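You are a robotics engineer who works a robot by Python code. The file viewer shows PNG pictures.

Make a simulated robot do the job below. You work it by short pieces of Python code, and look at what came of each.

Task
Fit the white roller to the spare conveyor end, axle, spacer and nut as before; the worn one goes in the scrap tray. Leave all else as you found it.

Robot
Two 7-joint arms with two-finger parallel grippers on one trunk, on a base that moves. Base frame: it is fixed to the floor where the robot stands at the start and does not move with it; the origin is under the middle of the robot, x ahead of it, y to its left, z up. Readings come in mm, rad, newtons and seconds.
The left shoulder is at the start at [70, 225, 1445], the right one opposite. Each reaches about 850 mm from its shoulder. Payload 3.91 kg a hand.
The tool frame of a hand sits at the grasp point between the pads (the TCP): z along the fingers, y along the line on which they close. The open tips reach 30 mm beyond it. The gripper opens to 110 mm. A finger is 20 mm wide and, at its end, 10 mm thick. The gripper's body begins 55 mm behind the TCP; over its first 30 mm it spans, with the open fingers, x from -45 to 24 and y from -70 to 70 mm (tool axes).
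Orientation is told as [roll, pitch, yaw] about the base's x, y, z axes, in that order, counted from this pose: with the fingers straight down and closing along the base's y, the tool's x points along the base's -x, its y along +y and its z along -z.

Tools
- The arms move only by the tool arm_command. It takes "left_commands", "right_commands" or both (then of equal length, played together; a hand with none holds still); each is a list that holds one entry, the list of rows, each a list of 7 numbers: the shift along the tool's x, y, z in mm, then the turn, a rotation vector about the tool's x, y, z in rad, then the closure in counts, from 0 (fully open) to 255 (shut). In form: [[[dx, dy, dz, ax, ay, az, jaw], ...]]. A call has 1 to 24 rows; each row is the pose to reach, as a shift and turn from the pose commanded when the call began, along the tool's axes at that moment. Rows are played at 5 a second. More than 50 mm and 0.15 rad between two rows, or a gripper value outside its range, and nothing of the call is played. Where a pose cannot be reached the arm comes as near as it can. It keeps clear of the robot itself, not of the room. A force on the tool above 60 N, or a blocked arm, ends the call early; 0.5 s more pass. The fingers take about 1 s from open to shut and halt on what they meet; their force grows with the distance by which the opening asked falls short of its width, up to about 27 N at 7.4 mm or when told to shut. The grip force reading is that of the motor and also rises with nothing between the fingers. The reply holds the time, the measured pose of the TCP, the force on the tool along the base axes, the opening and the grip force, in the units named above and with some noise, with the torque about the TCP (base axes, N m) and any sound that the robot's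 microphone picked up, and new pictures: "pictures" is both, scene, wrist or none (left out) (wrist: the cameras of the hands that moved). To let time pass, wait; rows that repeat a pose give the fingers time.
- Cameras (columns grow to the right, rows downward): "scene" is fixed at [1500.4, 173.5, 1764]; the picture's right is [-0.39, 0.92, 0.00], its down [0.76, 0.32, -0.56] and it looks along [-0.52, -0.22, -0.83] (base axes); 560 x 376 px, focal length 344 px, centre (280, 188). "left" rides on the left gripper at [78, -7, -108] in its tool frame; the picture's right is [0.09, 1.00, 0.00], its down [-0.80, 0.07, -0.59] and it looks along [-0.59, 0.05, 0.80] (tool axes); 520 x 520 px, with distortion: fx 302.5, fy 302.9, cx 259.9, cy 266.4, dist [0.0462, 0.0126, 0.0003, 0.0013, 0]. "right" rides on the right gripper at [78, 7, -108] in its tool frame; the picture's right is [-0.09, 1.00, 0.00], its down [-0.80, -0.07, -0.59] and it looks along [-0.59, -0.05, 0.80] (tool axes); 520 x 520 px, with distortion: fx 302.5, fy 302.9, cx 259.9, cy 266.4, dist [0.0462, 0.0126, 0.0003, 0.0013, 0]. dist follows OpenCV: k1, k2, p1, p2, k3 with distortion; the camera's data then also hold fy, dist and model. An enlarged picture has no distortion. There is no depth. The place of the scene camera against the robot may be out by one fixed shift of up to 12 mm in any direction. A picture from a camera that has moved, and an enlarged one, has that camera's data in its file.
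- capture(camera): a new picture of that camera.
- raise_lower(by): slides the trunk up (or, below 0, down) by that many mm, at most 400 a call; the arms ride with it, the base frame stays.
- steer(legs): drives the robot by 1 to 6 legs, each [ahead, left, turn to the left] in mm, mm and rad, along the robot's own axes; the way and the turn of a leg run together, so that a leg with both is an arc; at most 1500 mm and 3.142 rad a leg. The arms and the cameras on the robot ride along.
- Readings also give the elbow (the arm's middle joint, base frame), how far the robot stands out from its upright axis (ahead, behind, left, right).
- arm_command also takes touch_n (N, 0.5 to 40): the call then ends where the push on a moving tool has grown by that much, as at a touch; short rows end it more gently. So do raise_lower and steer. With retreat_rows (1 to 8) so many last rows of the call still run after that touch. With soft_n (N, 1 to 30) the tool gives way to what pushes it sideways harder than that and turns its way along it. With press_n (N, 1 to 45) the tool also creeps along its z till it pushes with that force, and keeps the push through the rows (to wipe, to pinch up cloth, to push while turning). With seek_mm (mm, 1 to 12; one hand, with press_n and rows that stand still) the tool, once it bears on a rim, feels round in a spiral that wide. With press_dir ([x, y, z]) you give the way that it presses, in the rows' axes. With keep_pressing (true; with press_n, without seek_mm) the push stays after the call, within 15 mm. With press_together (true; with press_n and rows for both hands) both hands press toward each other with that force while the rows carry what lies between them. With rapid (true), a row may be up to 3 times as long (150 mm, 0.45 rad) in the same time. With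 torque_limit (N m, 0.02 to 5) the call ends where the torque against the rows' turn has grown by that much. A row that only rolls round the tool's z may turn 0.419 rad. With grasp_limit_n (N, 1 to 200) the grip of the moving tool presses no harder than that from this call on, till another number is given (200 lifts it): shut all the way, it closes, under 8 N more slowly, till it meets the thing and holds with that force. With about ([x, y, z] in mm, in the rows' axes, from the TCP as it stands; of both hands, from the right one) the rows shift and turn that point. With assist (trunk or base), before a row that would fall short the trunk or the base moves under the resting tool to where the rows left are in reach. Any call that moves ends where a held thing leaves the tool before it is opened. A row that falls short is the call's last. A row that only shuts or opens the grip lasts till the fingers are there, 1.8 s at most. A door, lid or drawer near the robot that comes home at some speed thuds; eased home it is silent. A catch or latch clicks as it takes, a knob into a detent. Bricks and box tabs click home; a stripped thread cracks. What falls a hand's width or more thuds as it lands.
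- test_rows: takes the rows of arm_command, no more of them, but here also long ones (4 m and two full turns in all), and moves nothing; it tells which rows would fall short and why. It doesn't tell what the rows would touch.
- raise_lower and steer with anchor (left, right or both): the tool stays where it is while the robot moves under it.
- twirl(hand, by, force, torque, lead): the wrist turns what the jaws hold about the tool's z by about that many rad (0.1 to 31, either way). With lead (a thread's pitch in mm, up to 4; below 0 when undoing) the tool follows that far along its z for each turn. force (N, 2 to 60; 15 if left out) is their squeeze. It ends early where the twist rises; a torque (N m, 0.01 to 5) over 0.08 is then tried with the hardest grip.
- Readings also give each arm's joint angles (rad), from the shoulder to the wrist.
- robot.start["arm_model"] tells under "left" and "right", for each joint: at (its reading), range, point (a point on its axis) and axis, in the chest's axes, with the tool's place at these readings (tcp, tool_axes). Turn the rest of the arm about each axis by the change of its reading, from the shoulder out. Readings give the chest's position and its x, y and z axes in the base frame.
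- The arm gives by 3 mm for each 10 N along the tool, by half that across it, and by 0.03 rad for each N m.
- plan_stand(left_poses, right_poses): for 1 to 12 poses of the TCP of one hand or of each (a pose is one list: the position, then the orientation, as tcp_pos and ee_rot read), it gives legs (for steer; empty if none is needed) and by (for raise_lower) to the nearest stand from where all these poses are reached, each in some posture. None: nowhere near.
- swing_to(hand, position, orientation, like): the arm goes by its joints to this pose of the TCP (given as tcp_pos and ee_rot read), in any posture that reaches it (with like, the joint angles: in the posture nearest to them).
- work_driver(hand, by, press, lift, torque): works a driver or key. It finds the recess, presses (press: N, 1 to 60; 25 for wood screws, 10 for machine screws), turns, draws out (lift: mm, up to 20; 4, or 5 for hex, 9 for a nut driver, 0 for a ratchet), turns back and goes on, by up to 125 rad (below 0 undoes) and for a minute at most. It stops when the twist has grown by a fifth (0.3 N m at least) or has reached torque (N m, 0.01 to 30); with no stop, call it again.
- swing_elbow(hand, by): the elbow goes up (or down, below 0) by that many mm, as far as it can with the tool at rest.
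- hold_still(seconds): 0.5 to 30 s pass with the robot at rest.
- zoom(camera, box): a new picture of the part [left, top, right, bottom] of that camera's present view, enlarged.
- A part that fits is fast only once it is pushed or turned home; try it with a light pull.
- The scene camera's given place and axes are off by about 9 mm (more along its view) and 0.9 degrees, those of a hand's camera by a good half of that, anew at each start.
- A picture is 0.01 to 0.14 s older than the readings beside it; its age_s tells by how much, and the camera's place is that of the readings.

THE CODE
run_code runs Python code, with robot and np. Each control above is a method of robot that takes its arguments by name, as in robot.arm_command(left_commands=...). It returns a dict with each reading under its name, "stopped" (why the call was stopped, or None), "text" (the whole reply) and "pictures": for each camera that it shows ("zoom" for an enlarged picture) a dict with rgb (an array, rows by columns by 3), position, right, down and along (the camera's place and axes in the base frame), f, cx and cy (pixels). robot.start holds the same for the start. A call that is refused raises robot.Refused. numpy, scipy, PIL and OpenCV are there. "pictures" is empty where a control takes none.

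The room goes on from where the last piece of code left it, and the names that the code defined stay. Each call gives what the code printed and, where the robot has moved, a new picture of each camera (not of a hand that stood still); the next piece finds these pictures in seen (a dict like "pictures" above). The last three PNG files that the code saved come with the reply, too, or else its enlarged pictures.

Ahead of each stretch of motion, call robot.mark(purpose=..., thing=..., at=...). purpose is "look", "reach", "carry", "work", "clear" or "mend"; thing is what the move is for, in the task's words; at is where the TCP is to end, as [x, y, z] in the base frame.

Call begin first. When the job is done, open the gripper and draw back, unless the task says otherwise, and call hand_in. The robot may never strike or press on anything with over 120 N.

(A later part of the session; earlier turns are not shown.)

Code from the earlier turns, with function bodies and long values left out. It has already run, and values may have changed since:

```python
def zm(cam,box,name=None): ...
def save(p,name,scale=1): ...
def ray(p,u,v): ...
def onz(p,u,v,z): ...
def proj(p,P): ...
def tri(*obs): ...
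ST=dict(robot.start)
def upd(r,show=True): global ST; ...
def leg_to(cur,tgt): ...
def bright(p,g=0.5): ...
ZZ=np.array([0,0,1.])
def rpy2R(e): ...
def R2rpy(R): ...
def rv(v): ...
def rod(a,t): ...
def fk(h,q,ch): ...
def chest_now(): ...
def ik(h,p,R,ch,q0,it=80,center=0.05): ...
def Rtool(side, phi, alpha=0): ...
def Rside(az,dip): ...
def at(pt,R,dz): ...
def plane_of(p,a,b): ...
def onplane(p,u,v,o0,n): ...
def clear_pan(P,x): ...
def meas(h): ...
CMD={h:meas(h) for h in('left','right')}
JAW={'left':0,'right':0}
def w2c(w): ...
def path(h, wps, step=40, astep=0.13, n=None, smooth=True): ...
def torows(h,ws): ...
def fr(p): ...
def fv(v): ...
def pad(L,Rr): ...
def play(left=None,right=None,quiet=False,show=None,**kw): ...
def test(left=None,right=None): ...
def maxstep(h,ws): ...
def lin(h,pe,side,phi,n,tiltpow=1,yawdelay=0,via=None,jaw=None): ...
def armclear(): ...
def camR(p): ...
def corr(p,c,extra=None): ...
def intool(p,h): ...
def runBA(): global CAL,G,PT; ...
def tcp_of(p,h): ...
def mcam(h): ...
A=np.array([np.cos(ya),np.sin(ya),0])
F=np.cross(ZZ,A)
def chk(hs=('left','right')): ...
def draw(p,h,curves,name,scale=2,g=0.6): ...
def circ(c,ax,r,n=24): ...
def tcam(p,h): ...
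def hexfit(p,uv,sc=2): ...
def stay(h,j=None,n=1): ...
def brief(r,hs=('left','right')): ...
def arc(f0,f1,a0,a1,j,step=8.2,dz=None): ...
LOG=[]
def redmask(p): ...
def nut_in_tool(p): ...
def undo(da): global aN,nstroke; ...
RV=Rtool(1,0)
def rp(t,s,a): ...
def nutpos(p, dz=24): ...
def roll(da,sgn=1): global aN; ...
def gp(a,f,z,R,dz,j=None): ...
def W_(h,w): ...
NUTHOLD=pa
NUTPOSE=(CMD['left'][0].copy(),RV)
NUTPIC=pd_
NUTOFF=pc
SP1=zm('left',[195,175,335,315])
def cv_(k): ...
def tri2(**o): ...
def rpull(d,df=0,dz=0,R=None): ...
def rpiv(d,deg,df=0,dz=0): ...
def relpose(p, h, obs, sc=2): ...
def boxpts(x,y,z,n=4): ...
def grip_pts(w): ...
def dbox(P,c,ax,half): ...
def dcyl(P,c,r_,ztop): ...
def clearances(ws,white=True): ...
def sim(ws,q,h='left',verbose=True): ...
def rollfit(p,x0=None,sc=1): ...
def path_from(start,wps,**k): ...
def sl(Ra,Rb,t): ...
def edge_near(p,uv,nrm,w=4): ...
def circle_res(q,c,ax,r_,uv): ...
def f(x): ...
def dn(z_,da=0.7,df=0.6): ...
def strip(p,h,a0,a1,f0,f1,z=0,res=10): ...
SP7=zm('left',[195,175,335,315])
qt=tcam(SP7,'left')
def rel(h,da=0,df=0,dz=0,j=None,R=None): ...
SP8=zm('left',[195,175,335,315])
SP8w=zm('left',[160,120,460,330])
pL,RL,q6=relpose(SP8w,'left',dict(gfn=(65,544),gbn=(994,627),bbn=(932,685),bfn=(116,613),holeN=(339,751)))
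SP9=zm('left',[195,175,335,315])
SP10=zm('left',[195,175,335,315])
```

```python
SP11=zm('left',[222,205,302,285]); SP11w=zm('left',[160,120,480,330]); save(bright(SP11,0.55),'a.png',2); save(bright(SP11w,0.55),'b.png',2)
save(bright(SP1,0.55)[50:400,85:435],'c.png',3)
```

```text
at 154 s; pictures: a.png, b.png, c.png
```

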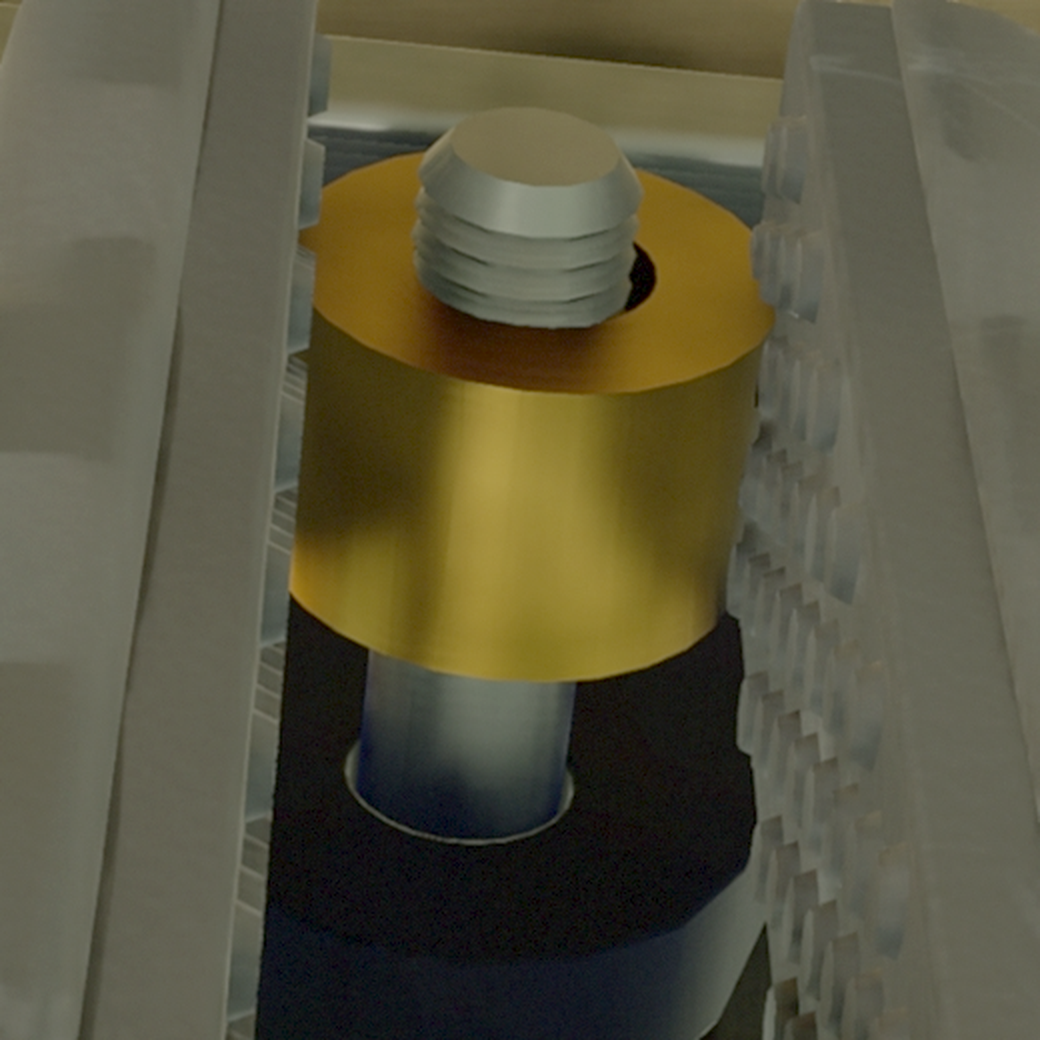

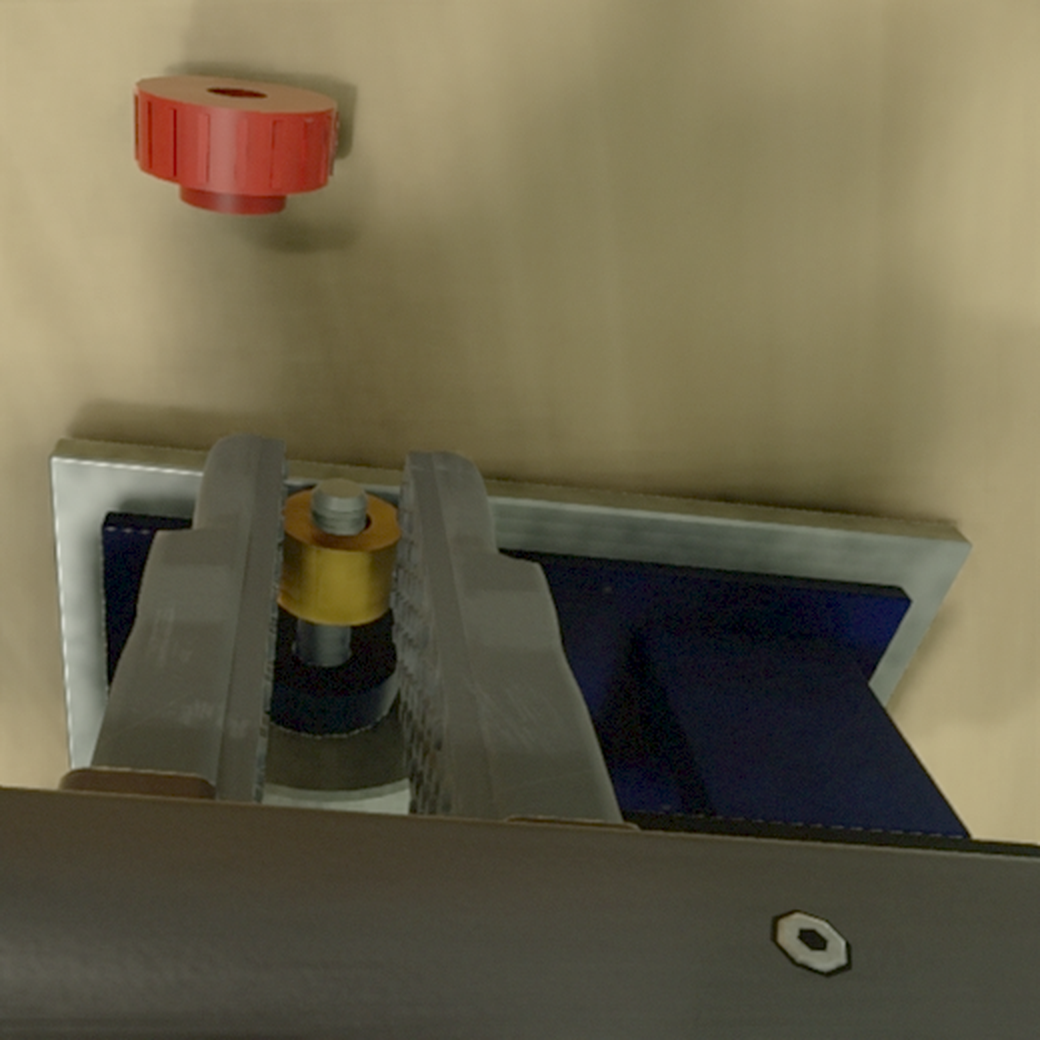

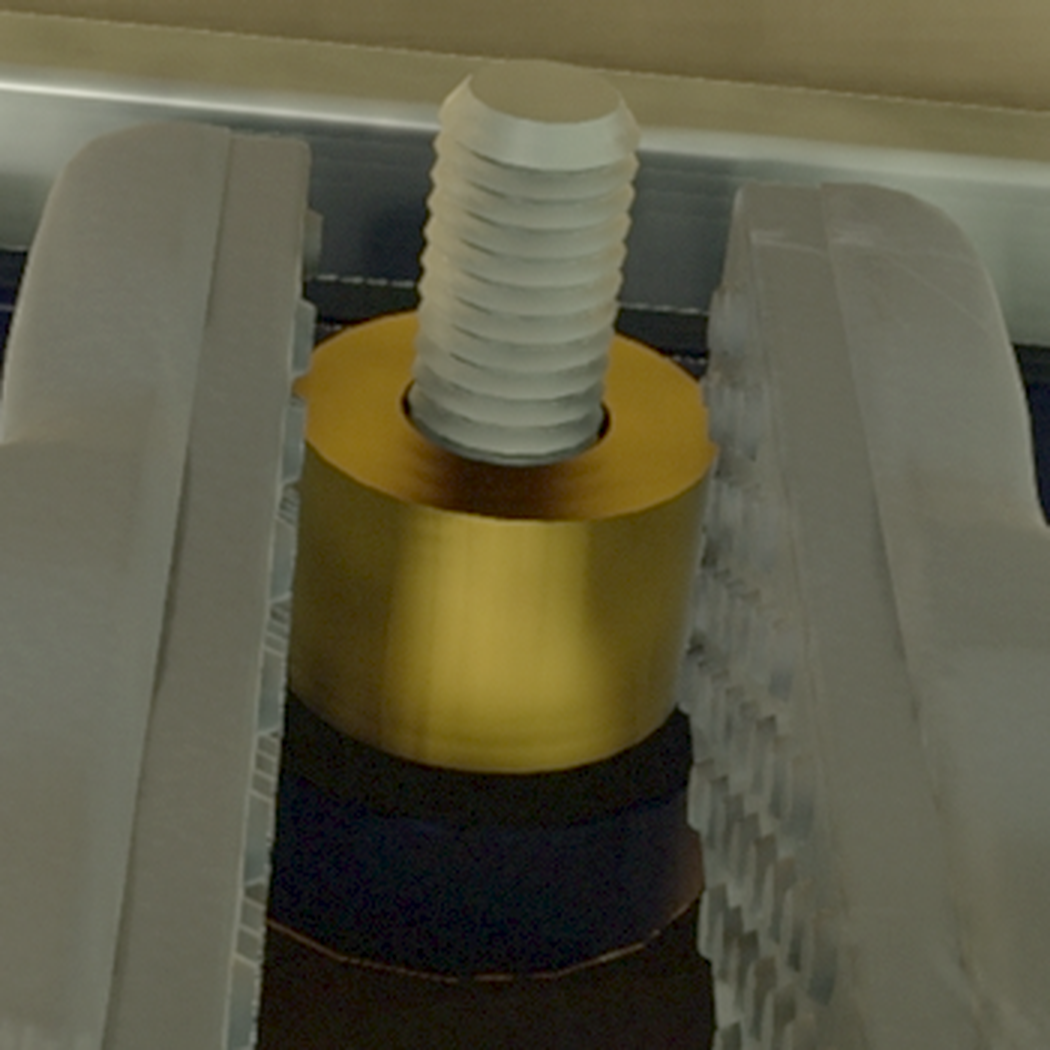

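```python
r=play([rel('left',0,0.3,0.4),rel('left',-0.3,0.6,0.8),rel('left',-0.8,0.75,1.0)]+[rel('left',-d,0.7,0.9) for d in(1.5,2.4,3.5,5,7,8.7,9.8,10.7,11.5,12.3,13.1,13.9)],touch_n=4,show=('left','right'))
SP12=zm('left',[222,205,302,285]); save(bright(SP12,0.55),'a.png',2)
SP10=zm('left',[195,175,335,315]); save(np.hstack([bright(p,0.6) for p in (SP1,SP10)]),'b.png',1.5)
```

```text
l t=156.8 tcp [61.7  0.5 25.9] err [0. 0. 0.] [0. 0. 0.] F [2.1 1.2 0.7] M [ 0.01 -0.05 -0.01] w 15.9 g 26.7
r t=156.8 tcp [-60.6  10.6  17.3] err [-1.8  1.5  0.8] [-0.001  0.003 -0.002] F [ 1.5 -0.1 -0.4] M [ 0.02 -0.02 -0.11] w 23.2 g 27.5
   !! stopped in row 13 (left hand): the force on the tool changed by as much as was asked; the commanded pose now lies on the row's line, as far along as the tool got {'stopped in row 13 (left hand)': "the force on the tool changed by as much as was asked; the commanded pose now lies on the row's line, as far along as the tool got"}
at 157 s; pictures: scene, left, a.png, b.png
```

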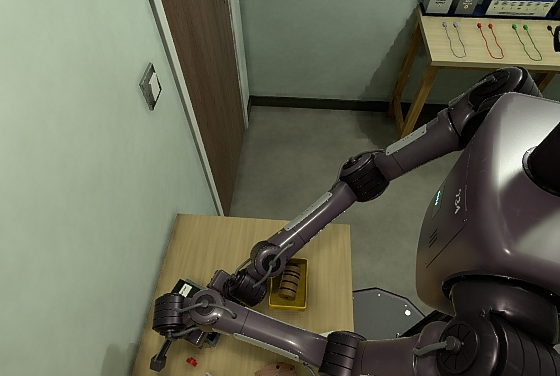

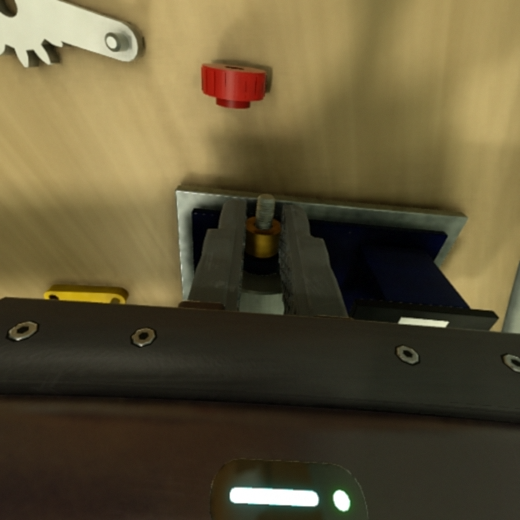

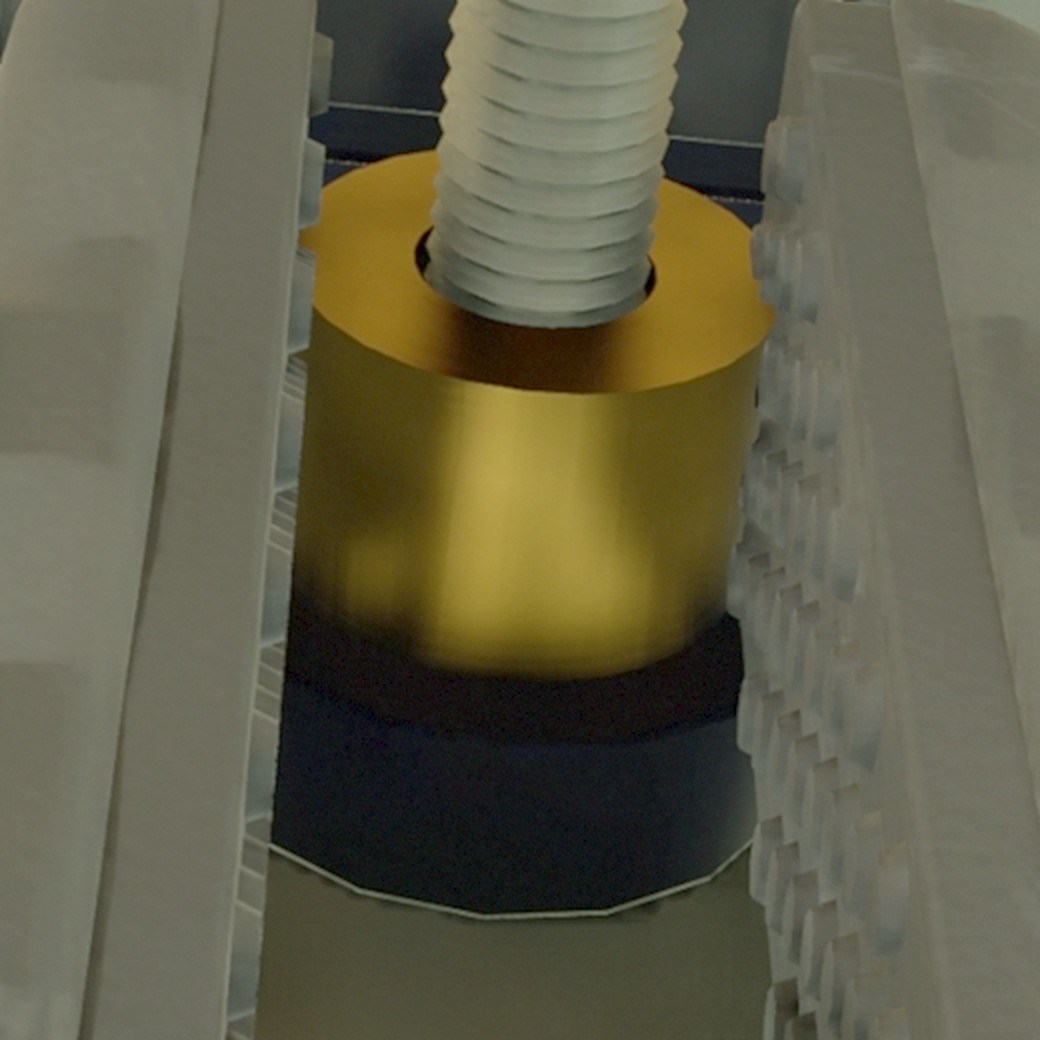

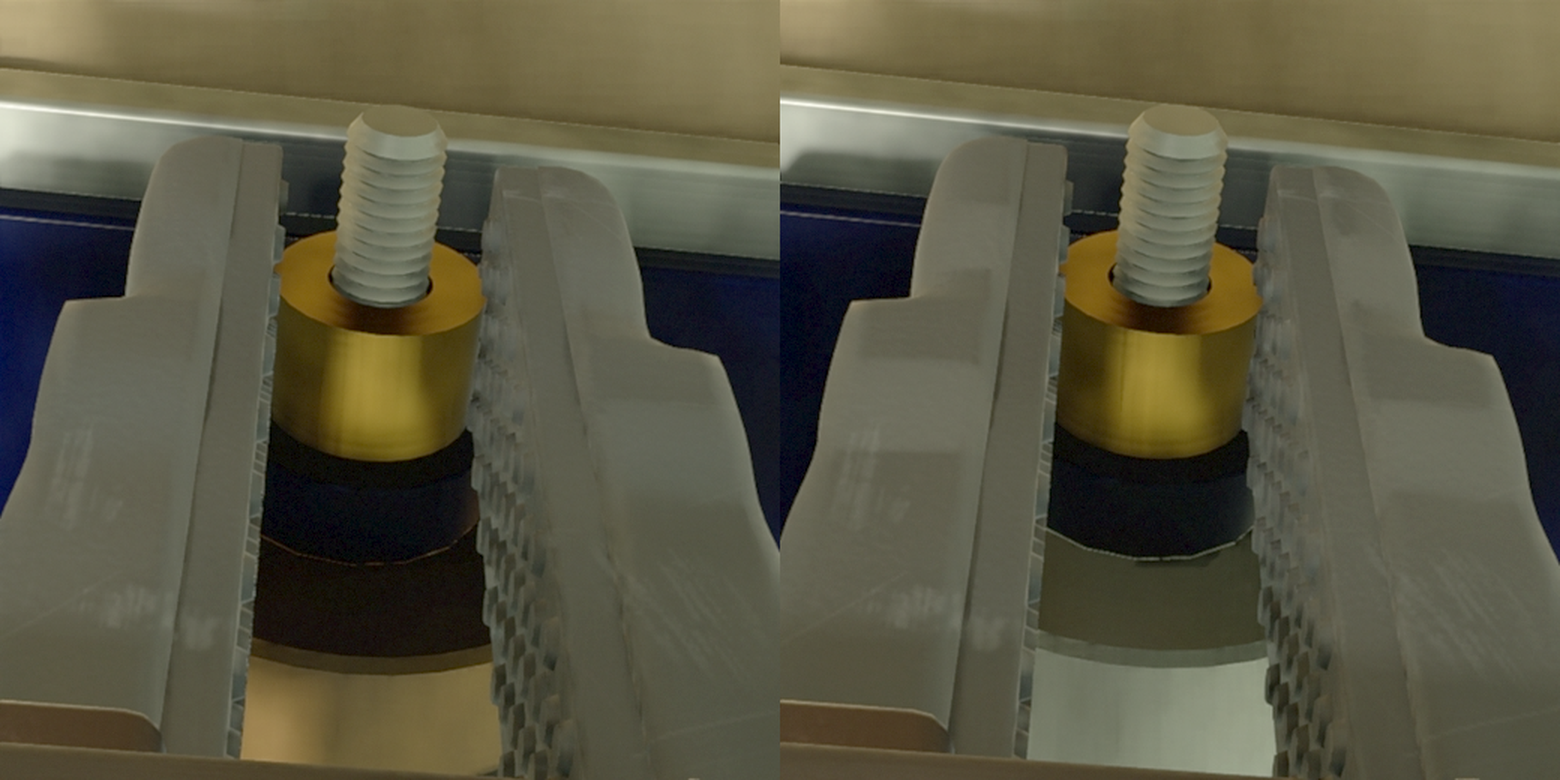

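```python
robot.mark(purpose='reach',thing='nut',at=[float(x) for x in NUTPOSE[0]])
CMD['left']=(CMD['left'][0]-0.5*ZZ,CMD['left'][1])
op=w2c(35)
rows=stay('left',w2c(26))+[gp(70,0.4,1.5,RV,23.5,w2c(30)),gp(86,1.5,1,RV,23.5,op),gp(103,8,0,RV,23.5,op),gp(114,16,-3,RV,23.5,op),gp(117.3,18.7,-11,RV,23.5,op),gp(117.3,18.7,-23,RV,23.5,op),gp(117.3,18.7,-32,RV,23.5,op),gp(117.3,18.7,-35.7,RV,23.5,op)]
r=play(rows)
NP1=zm('left',[175,155,355,335]); save(np.hstack([bright(p,0.6) for p in (NUTPIC,NP1)]),'a.png',1.5)
```

```text
l t=159.2 tcp [117.9  19.  -11.6] err [0.6 0.3 0.6] [-0.006  0.001 -0.002] F [ 0.2 -0.4  0. ] M [0. 0. 0.] w 34.7 g 0.1
at 159 s; pictures: scene, left, a.png
```

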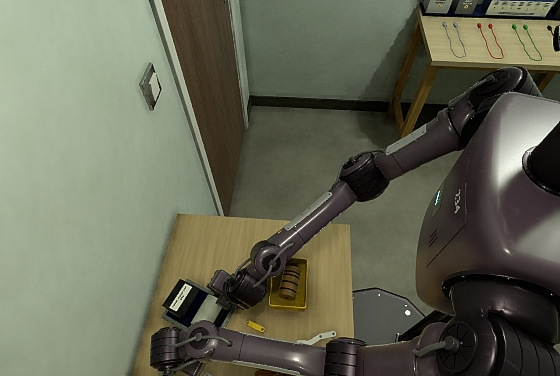

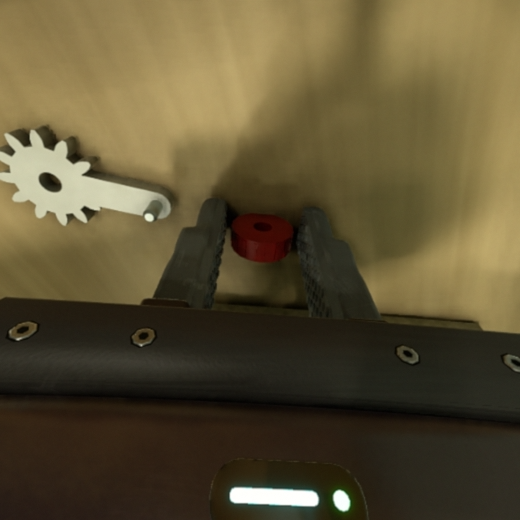

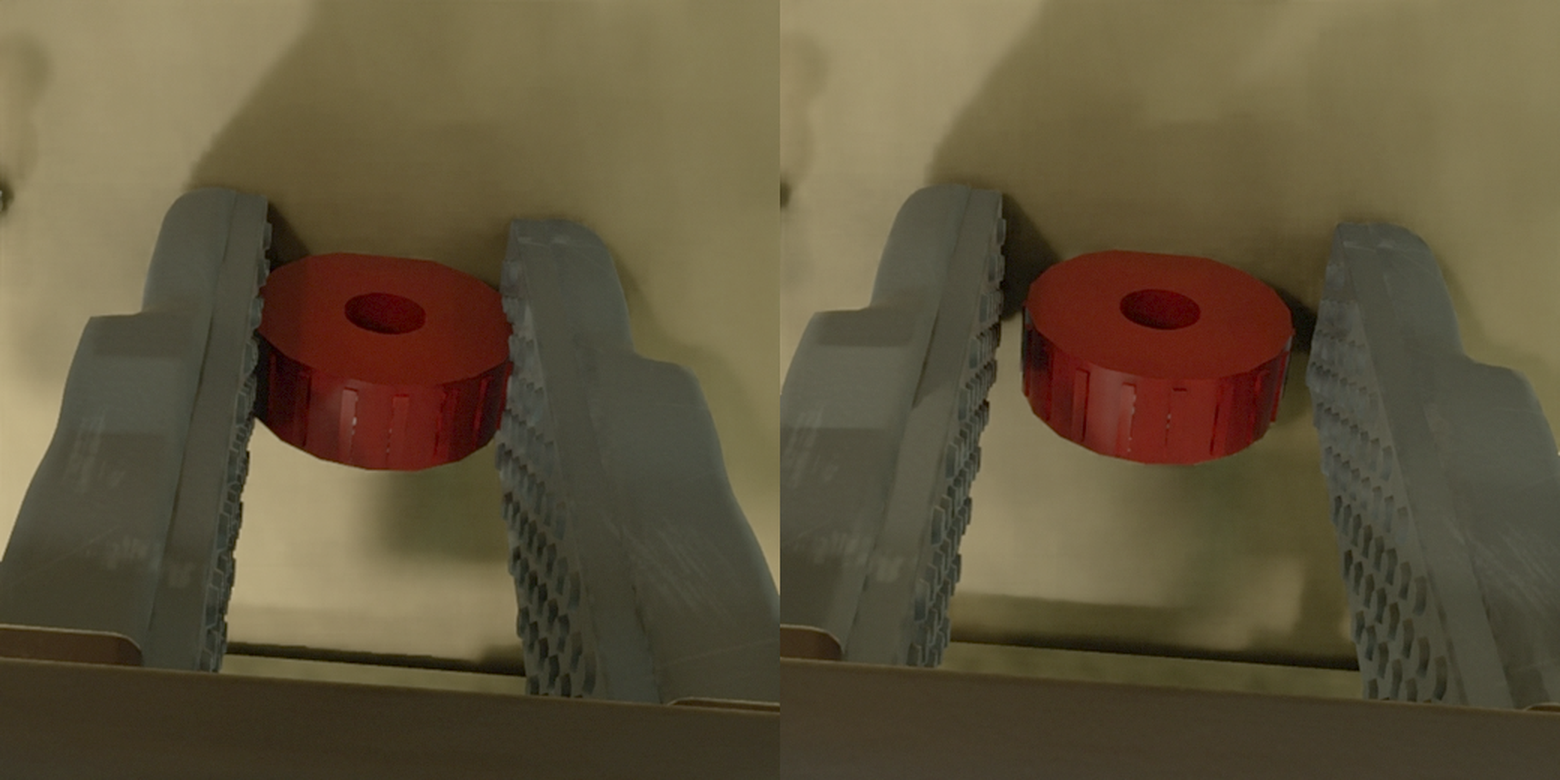

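```python
w=rel('left',-0.3,0.4,-1.2)
r=play([w,(w[0],w[1],255)])
NP2=zm('left',[175,155,355,335]); ZPICK=fr(CMD['left'][0])[2]
robot.mark(purpose='carry',thing='nut',at=[float(x) for x in gp(79,0,0,RV,19)[0]])
r=play([W_('left',gp(*q,RV,19.3)) for q in[(117,19,-26),(114,15,-15),(108,8,-5),(102,2.5,0),(98,0.4,0.6)]])
NP3=zm('left',[195,175,335,315]); NP3w=zm('left',[160,120,460,330])
save(np.hstack([bright(p,0.6) for p in (NUTOFF,NP3)]),'a.png',1.5); save(bright(NP3w,0.55),'b.png',2)
draw(tcam(NP3,'left'),None,[np.array([[x,y,19.3] for x in np.arange(-33,-17,3) for y in(-3.9,0.1,4.1)])],'c.png',g=0.55)
```

```text
l t=160.1 tcp [117.5  18.8 -13.4] err [ 0.5 -0.3  0. ] [-0.004  0.003 -0.002] F [-0.6  0.5  1.2] M [-0.03 -0.01 -0.03] w 25.0 g 26.5
l t=161.6 tcp [98.8  0.4 20.3] err [ 0.8 -0.   0.4] [-0.004  0.001 -0.002] F [-0.8 -0.4 -0.1] M [ 0.03 -0.04  0.  ] w 25.0 g 26.5
at 162 s; pictures: scene, left, a.png, b.png, c.png
```

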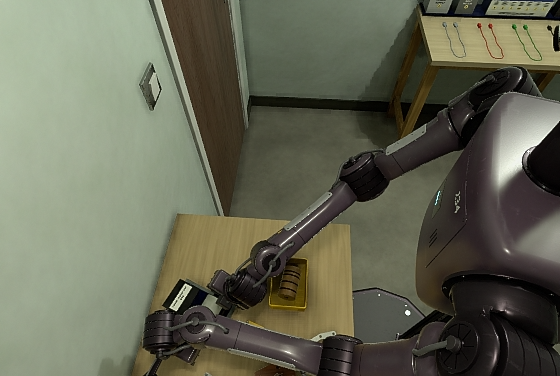

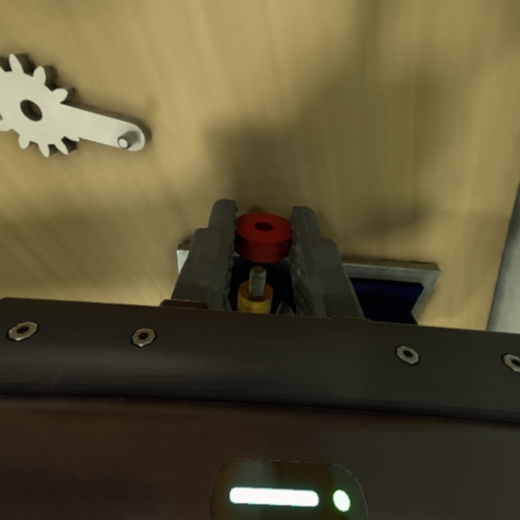

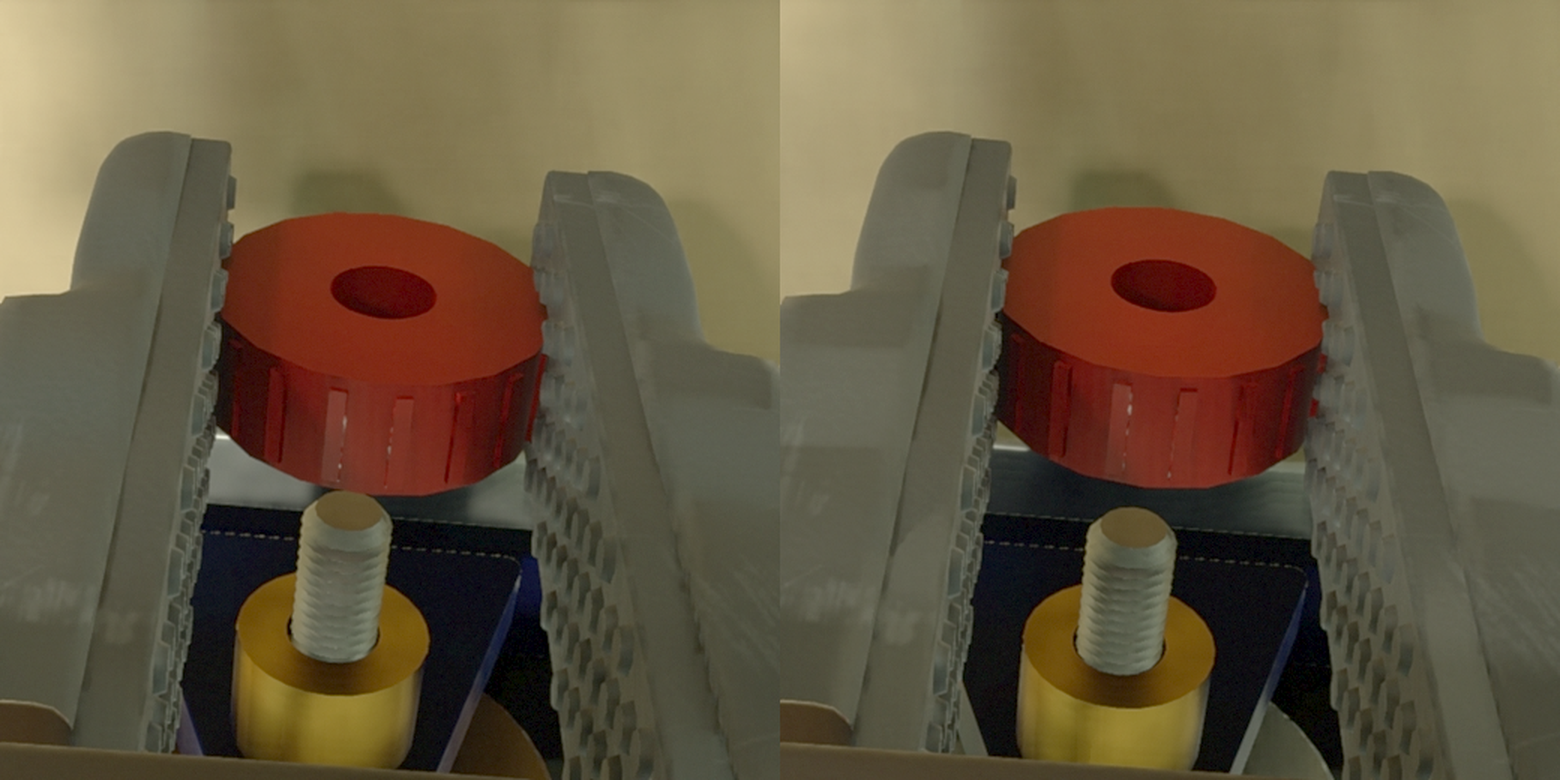

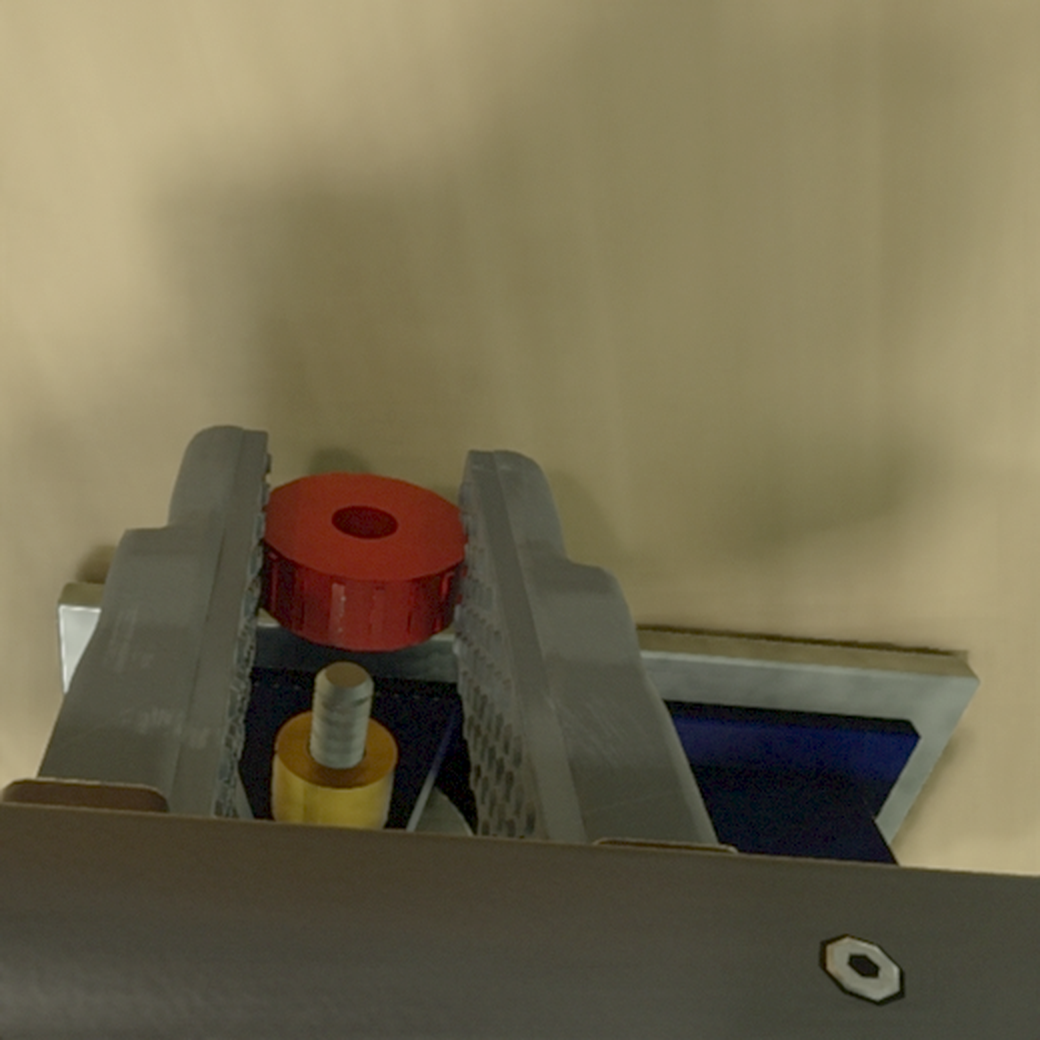

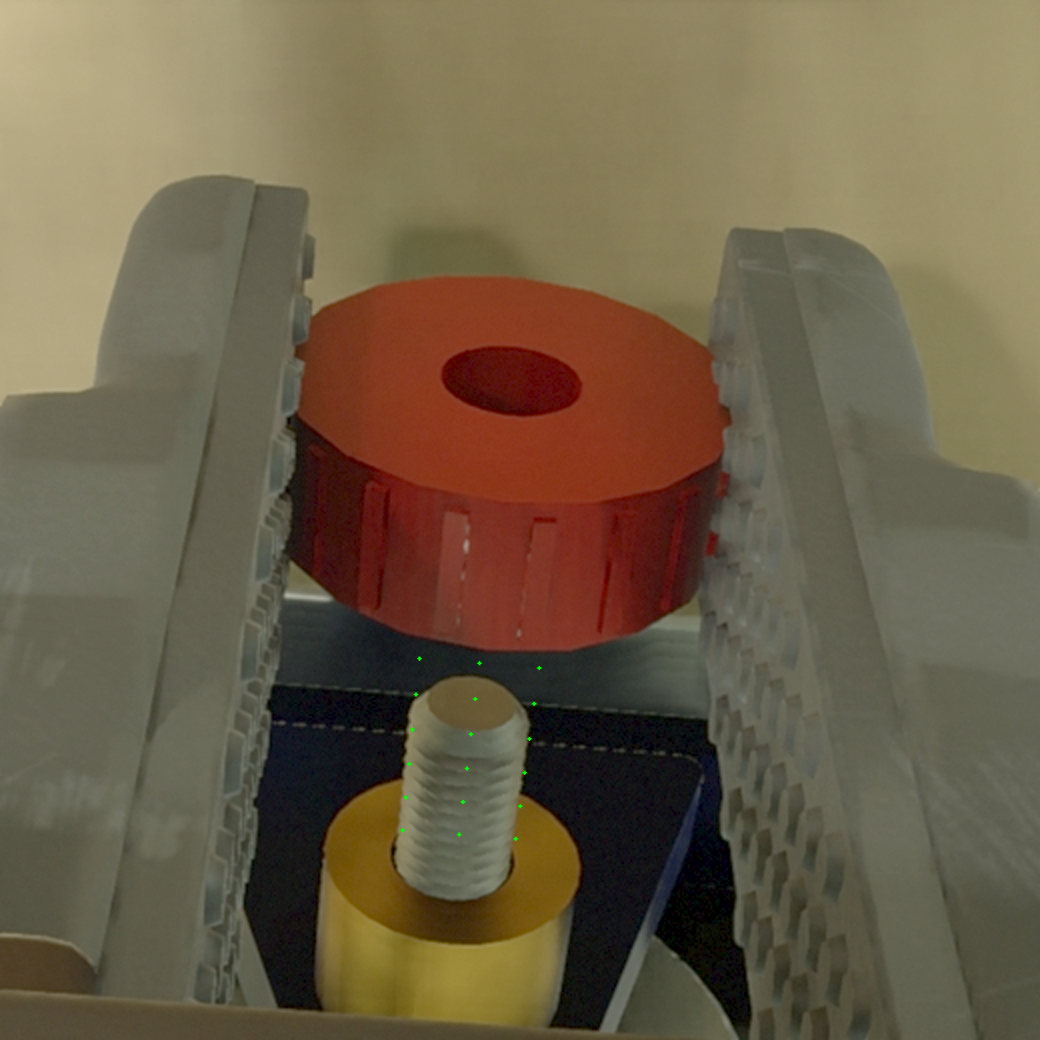

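```python
pL,RL,q6=relpose(NP3w,'left',dict(gfn=(59,605),gbn=(980,680),bbn=(920,736),tip=(345,675)))
r=play([rel('left',-d,0.1,0) for d in(3,6,7.7,9,10,11,12.2,14,16,17.5,18.5,19.3,20,20.7,21.4,22.1,22.8,23.5)],touch_n=3,show=('left','right'))
NP4=zm('left',[195,175,335,315]); print(nutpos(NP4,19.3) if fr(meas('left')[0])[0]<85 else None)
save(np.hstack([bright(p,0.6) for p in (NUTHOLD,NP4)]),'a.png',1.5)
```

```text
tcp rel. frame [98.31 -0.09 18.84] reading [99.68  0.98 19.2 ] rot [0.003 0.002 0.001] res 0.82
l t=165.6 tcp [77.3  1.  19.4] err [0. 0. 0.] [0. 0. 0.] F [-0.8  0.5  0.4] M [ 0.03 -0.01 -0.03] w 25.0 g 27.0
r t=165.6 tcp [-61.5   9.   17.2] err [-2.7 -0.1  0.7] [-0.001  0.001 -0.002] F [-1.3 -1.5  0.6] M [-0.04 -0.07 -0.05] w 23.2 g 27.0
   !! stopped in row 17 (left hand): the force on the tool changed by as much as was asked; the commanded pose now lies on the row's line, as far along as the tool got {'stopped in row 17 (left hand)': "the force on the tool changed by as much as was asked; the commanded pose now lies on the row's line, as far along as the tool got"}
(3.3, 80.61, 0.54)
at 166 s; pictures: scene, left, a.png
```

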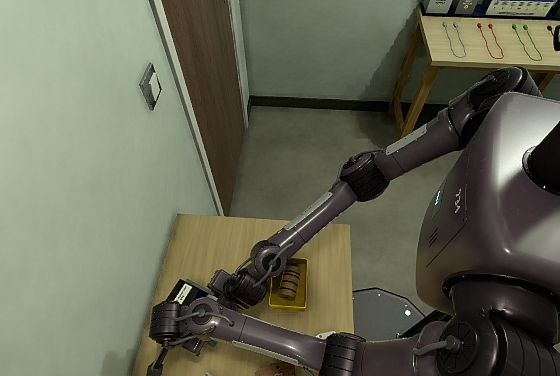

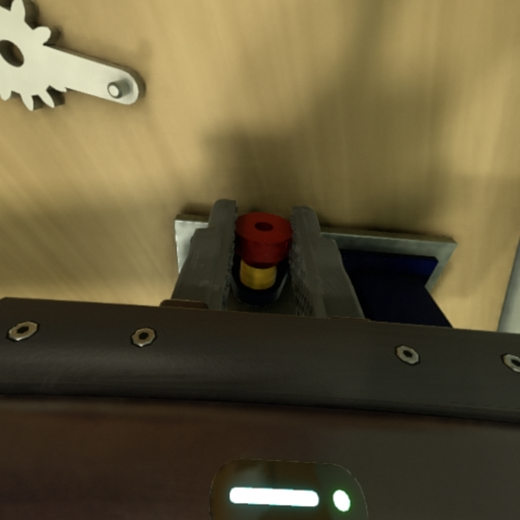

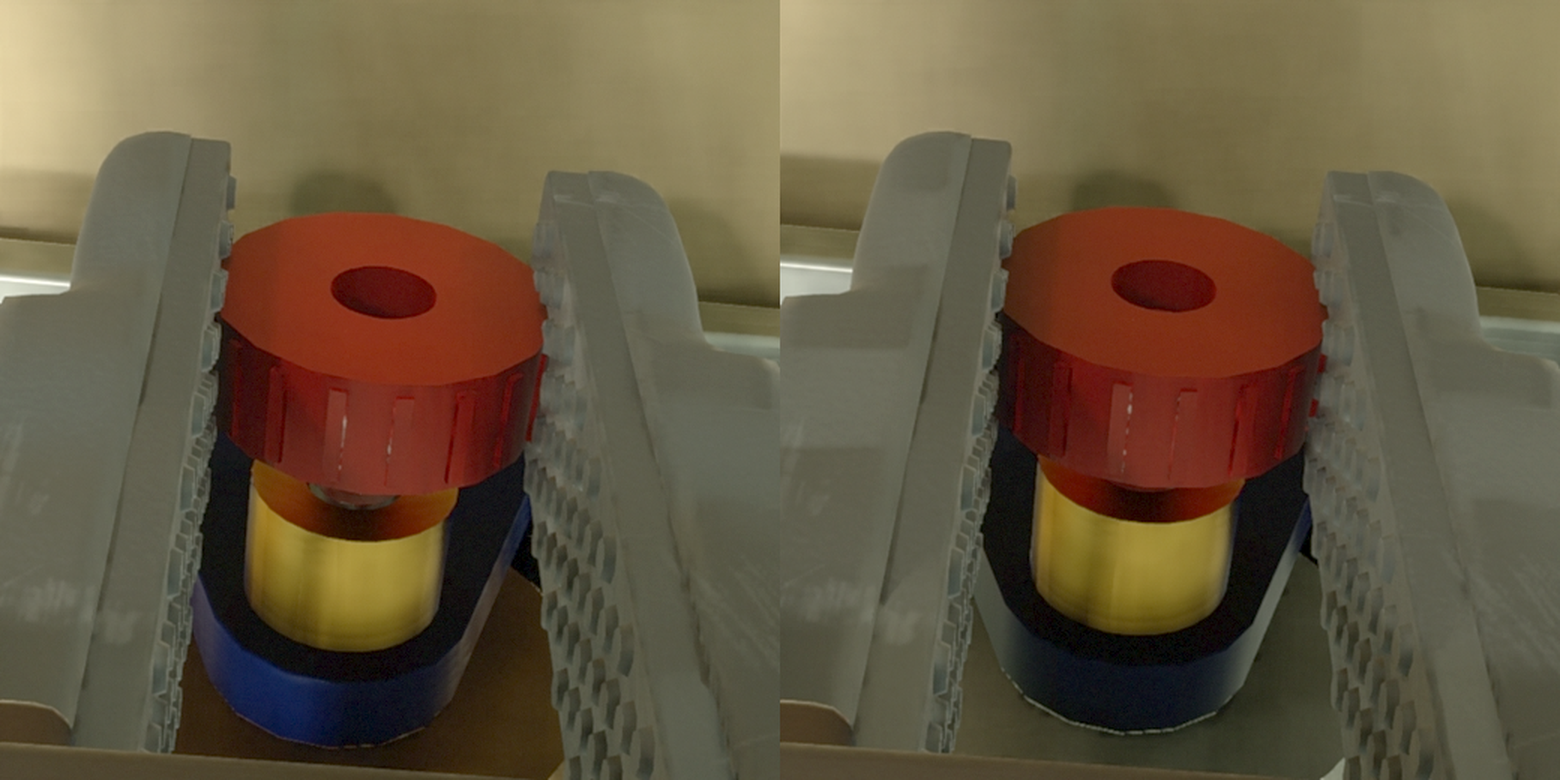

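```python
DZ=19.3; g0=CMD['left'][0]+DZ*CMD['left'][1][:,2]; aN=float(fr(g0)[0]); CN=g0-aN*A; print(fr(CN),aN)
rows=[(*at(CN+(aN-1.3)*A,RV,DZ),255)]+arc(0,60,aN-1.4,aN-1.7,255,step=7.6)
qe,c=sim(rows,ST['left_joint angles']); t_=test(rows)
if c>25 and 'every row' in t_['text']:
    robot.mark(purpose='work',thing='nut',at=[float(x) for x in rows[-1][0]])
    r=play(rows,torque_limit=0.3,show=('left','right')); armclear()
    NP5=zm('left',[195,175,335,315]); print(nutpos(NP5,19.3)); save(np.hstack([bright(p,0.6) for p in (NP4,NP5)]),'a.png',1.5)
```

```text
[0.    0.969 0.1  ] 77.2835682005415
[ 0.37  0.03  0.06  1.21  0.37 -1.57 -2.09] 0.0 0.0 elb [1372.  251. 1073.] j5 [1401.  -32. 1054.] 140 wall 86
[ 0.28 -0.03  0.13  1.33  0.36 -1.47 -2.14] 0.0 0.0 elb [1357.  276. 1062.] j5 [1400.   -6. 1052.] 145 wall 105
[ 0.2  -0.1   0.22  1.43  0.32 -1.35 -2.19] 0.0 0.0 elb [1334.  297. 1057.] j5 [1399.   19. 1048.] 152 wall 123
[ 0.15 -0.21  0.33  1.51  0.23 -1.21 -2.24] 0.0 0.0 elb [1306.  314. 1056.] j5 [1398.   44. 1041.] 155 wall 141
[ 0.11 -0.32  0.47  1.57  0.09 -1.08 -2.28] 0.0 0.0 elb [1275.  324. 1062.] j5 [1400.   69. 1031.] 146 wall 158
[ 0.09 -0.38  0.59  1.6  -0.11 -0.95 -2.24] 4.8 0.009 elb [1259.  332. 1066.] j5 [1410.   95. 1016.] 129 wall 172
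[ 0.04 -0.38  0.64  1.6  -0.32 -0.8  -2.12] 6.3 0.012 elb [1259.  345. 1064.] j5 [1421.  120.  998.] 110 wall 186
[ 0.01 -0.38  0.69  1.57 -0.47 -0.64 -2.06] 2.8 0.006 elb [1260.  355. 1063.] j5 [1427.  140.  978.] 96 wall 199
[ 0.   -0.38  0.74  1.51 -0.58 -0.46 -2.05] 0.0 0.0 elb [1260.  359. 1062.] j5 [1431.  156.  957.] 85 wall 210
every row is in reach
l t=168.4 tcp [76.9 18.2 11.1] err [1.3 0.5 1.3] [-0.008  0.001  0.002] F [ 3.2 -2.6  0.4] M [-0.01 -0.11  0.01] w 25.0 g 27.2
r t=168.4 tcp [-62.4   9.4  16.2] err [-3.6  0.4 -0.3] [-0.002  0.008 -0.001] F [-2.6  0.1  1.2] M [-0.04  0.08  0.01] w 23.2 g 27.2
L q [-0.168, -0.087, 0.361, 1.541, -0.398, -0.323, -1.691] elbow [1336.3, 412.0, 1048.2] panel clear 72 R q [0.723, -0.216, -1.271, 0.857, -0.274, -1.152, 0.017] chest [1131.2, 436.6, 1344.3]
(3.52, 79.0, 0.04)
at 168 s; pictures: scene, left, a.png
```

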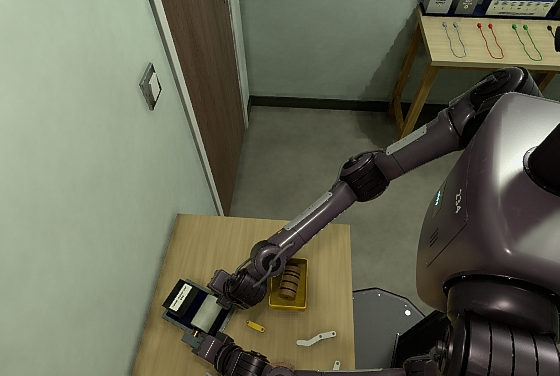

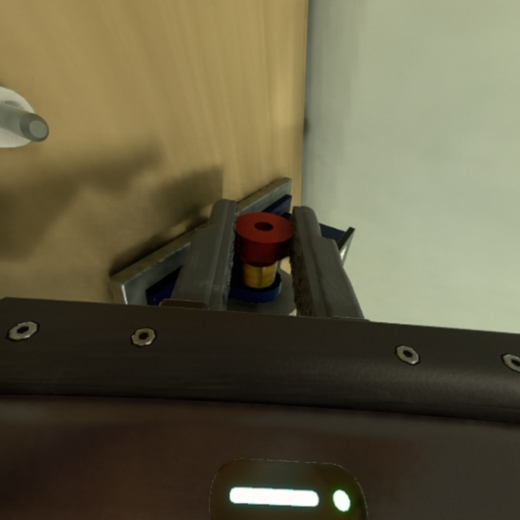

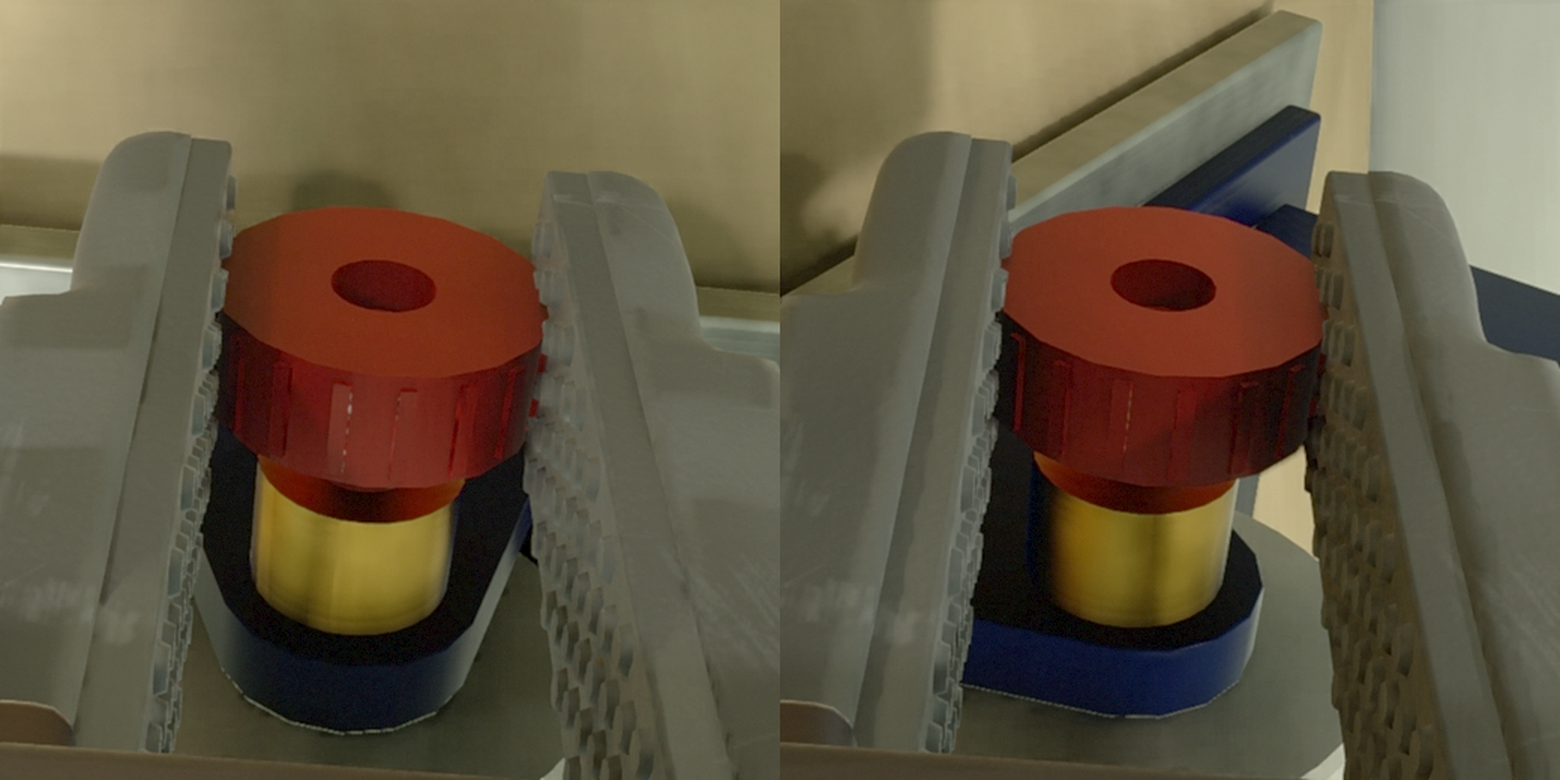

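```python
CN=CN-0.6*F; aN=76.3; F_LO,F_HI=-16,60
def tighten(press=0.0,da=0.27,limit=0.3,lo=None,hi=None,step=8.2,cur=None):
    global aN
    lo=F_LO if lo is None else lo; hi=F_HI if hi is None else hi; op=w2c(35)
    back=arc(F_HI if cur is None else cur,lo,aN,aN,op); rows=(stay('left',op) if JAW['left']==255 else [])+back+[(back[-1][0],back[-1][1],255)]
    fw=arc(lo,hi,aN-press,aN-press-da,255,step=step)
    qe,c=sim(rows+fw,ST['left_joint angles'],verbose=False); assert c>25,c
    r=play(rows,quiet=True); pa=zm('left',[195,175,335,315])
    print('  gripped: w',r['left_grip_width'],'F',fv(r['left_ft_force']).round(1),r['stopped'])
    r=play(fw,torque_limit=limit,show=('left','right')); aN-=da
    pb=zm('left',[195,175,335,315]); LOG.extend([pa,pb]); save(np.hstack([bright(p,0.6) for p in (pa,pb)]),'a.png',1.5)
    return r
r=tighten(press=1.0); armclear()
```

```text
gripped: w 26.7 F [-0.3  1.6  0. ] None
l t=174.6 tcp [74.6 16.4 10.3] err [-0.4 -0.7  0.5] [-0.013 -0.001  0.005] F [ 3.4 -1.   1.4] M [-0.01  0.07  0.08] w 26.7 g 27.3
r t=174.6 tcp [-61.5   9.8  17.1] err [-2.7  0.7  0.6] [-0.002  0.005 -0.001] F [-2.3 -0.   0.1] M [-0.    0.06  0.06] w 23.2 g 27.2
L q [-0.168, -0.087, 0.354, 1.538, -0.387, -0.316, -1.693] elbow [1337.9, 411.3, 1044.0] panel clear 73 R q [0.723, -0.216, -1.271, 0.855, -0.272, -1.148, 0.017] chest [1131.6, 438.3, 1345.5]
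at 175 s; pictures: scene, a.png
```

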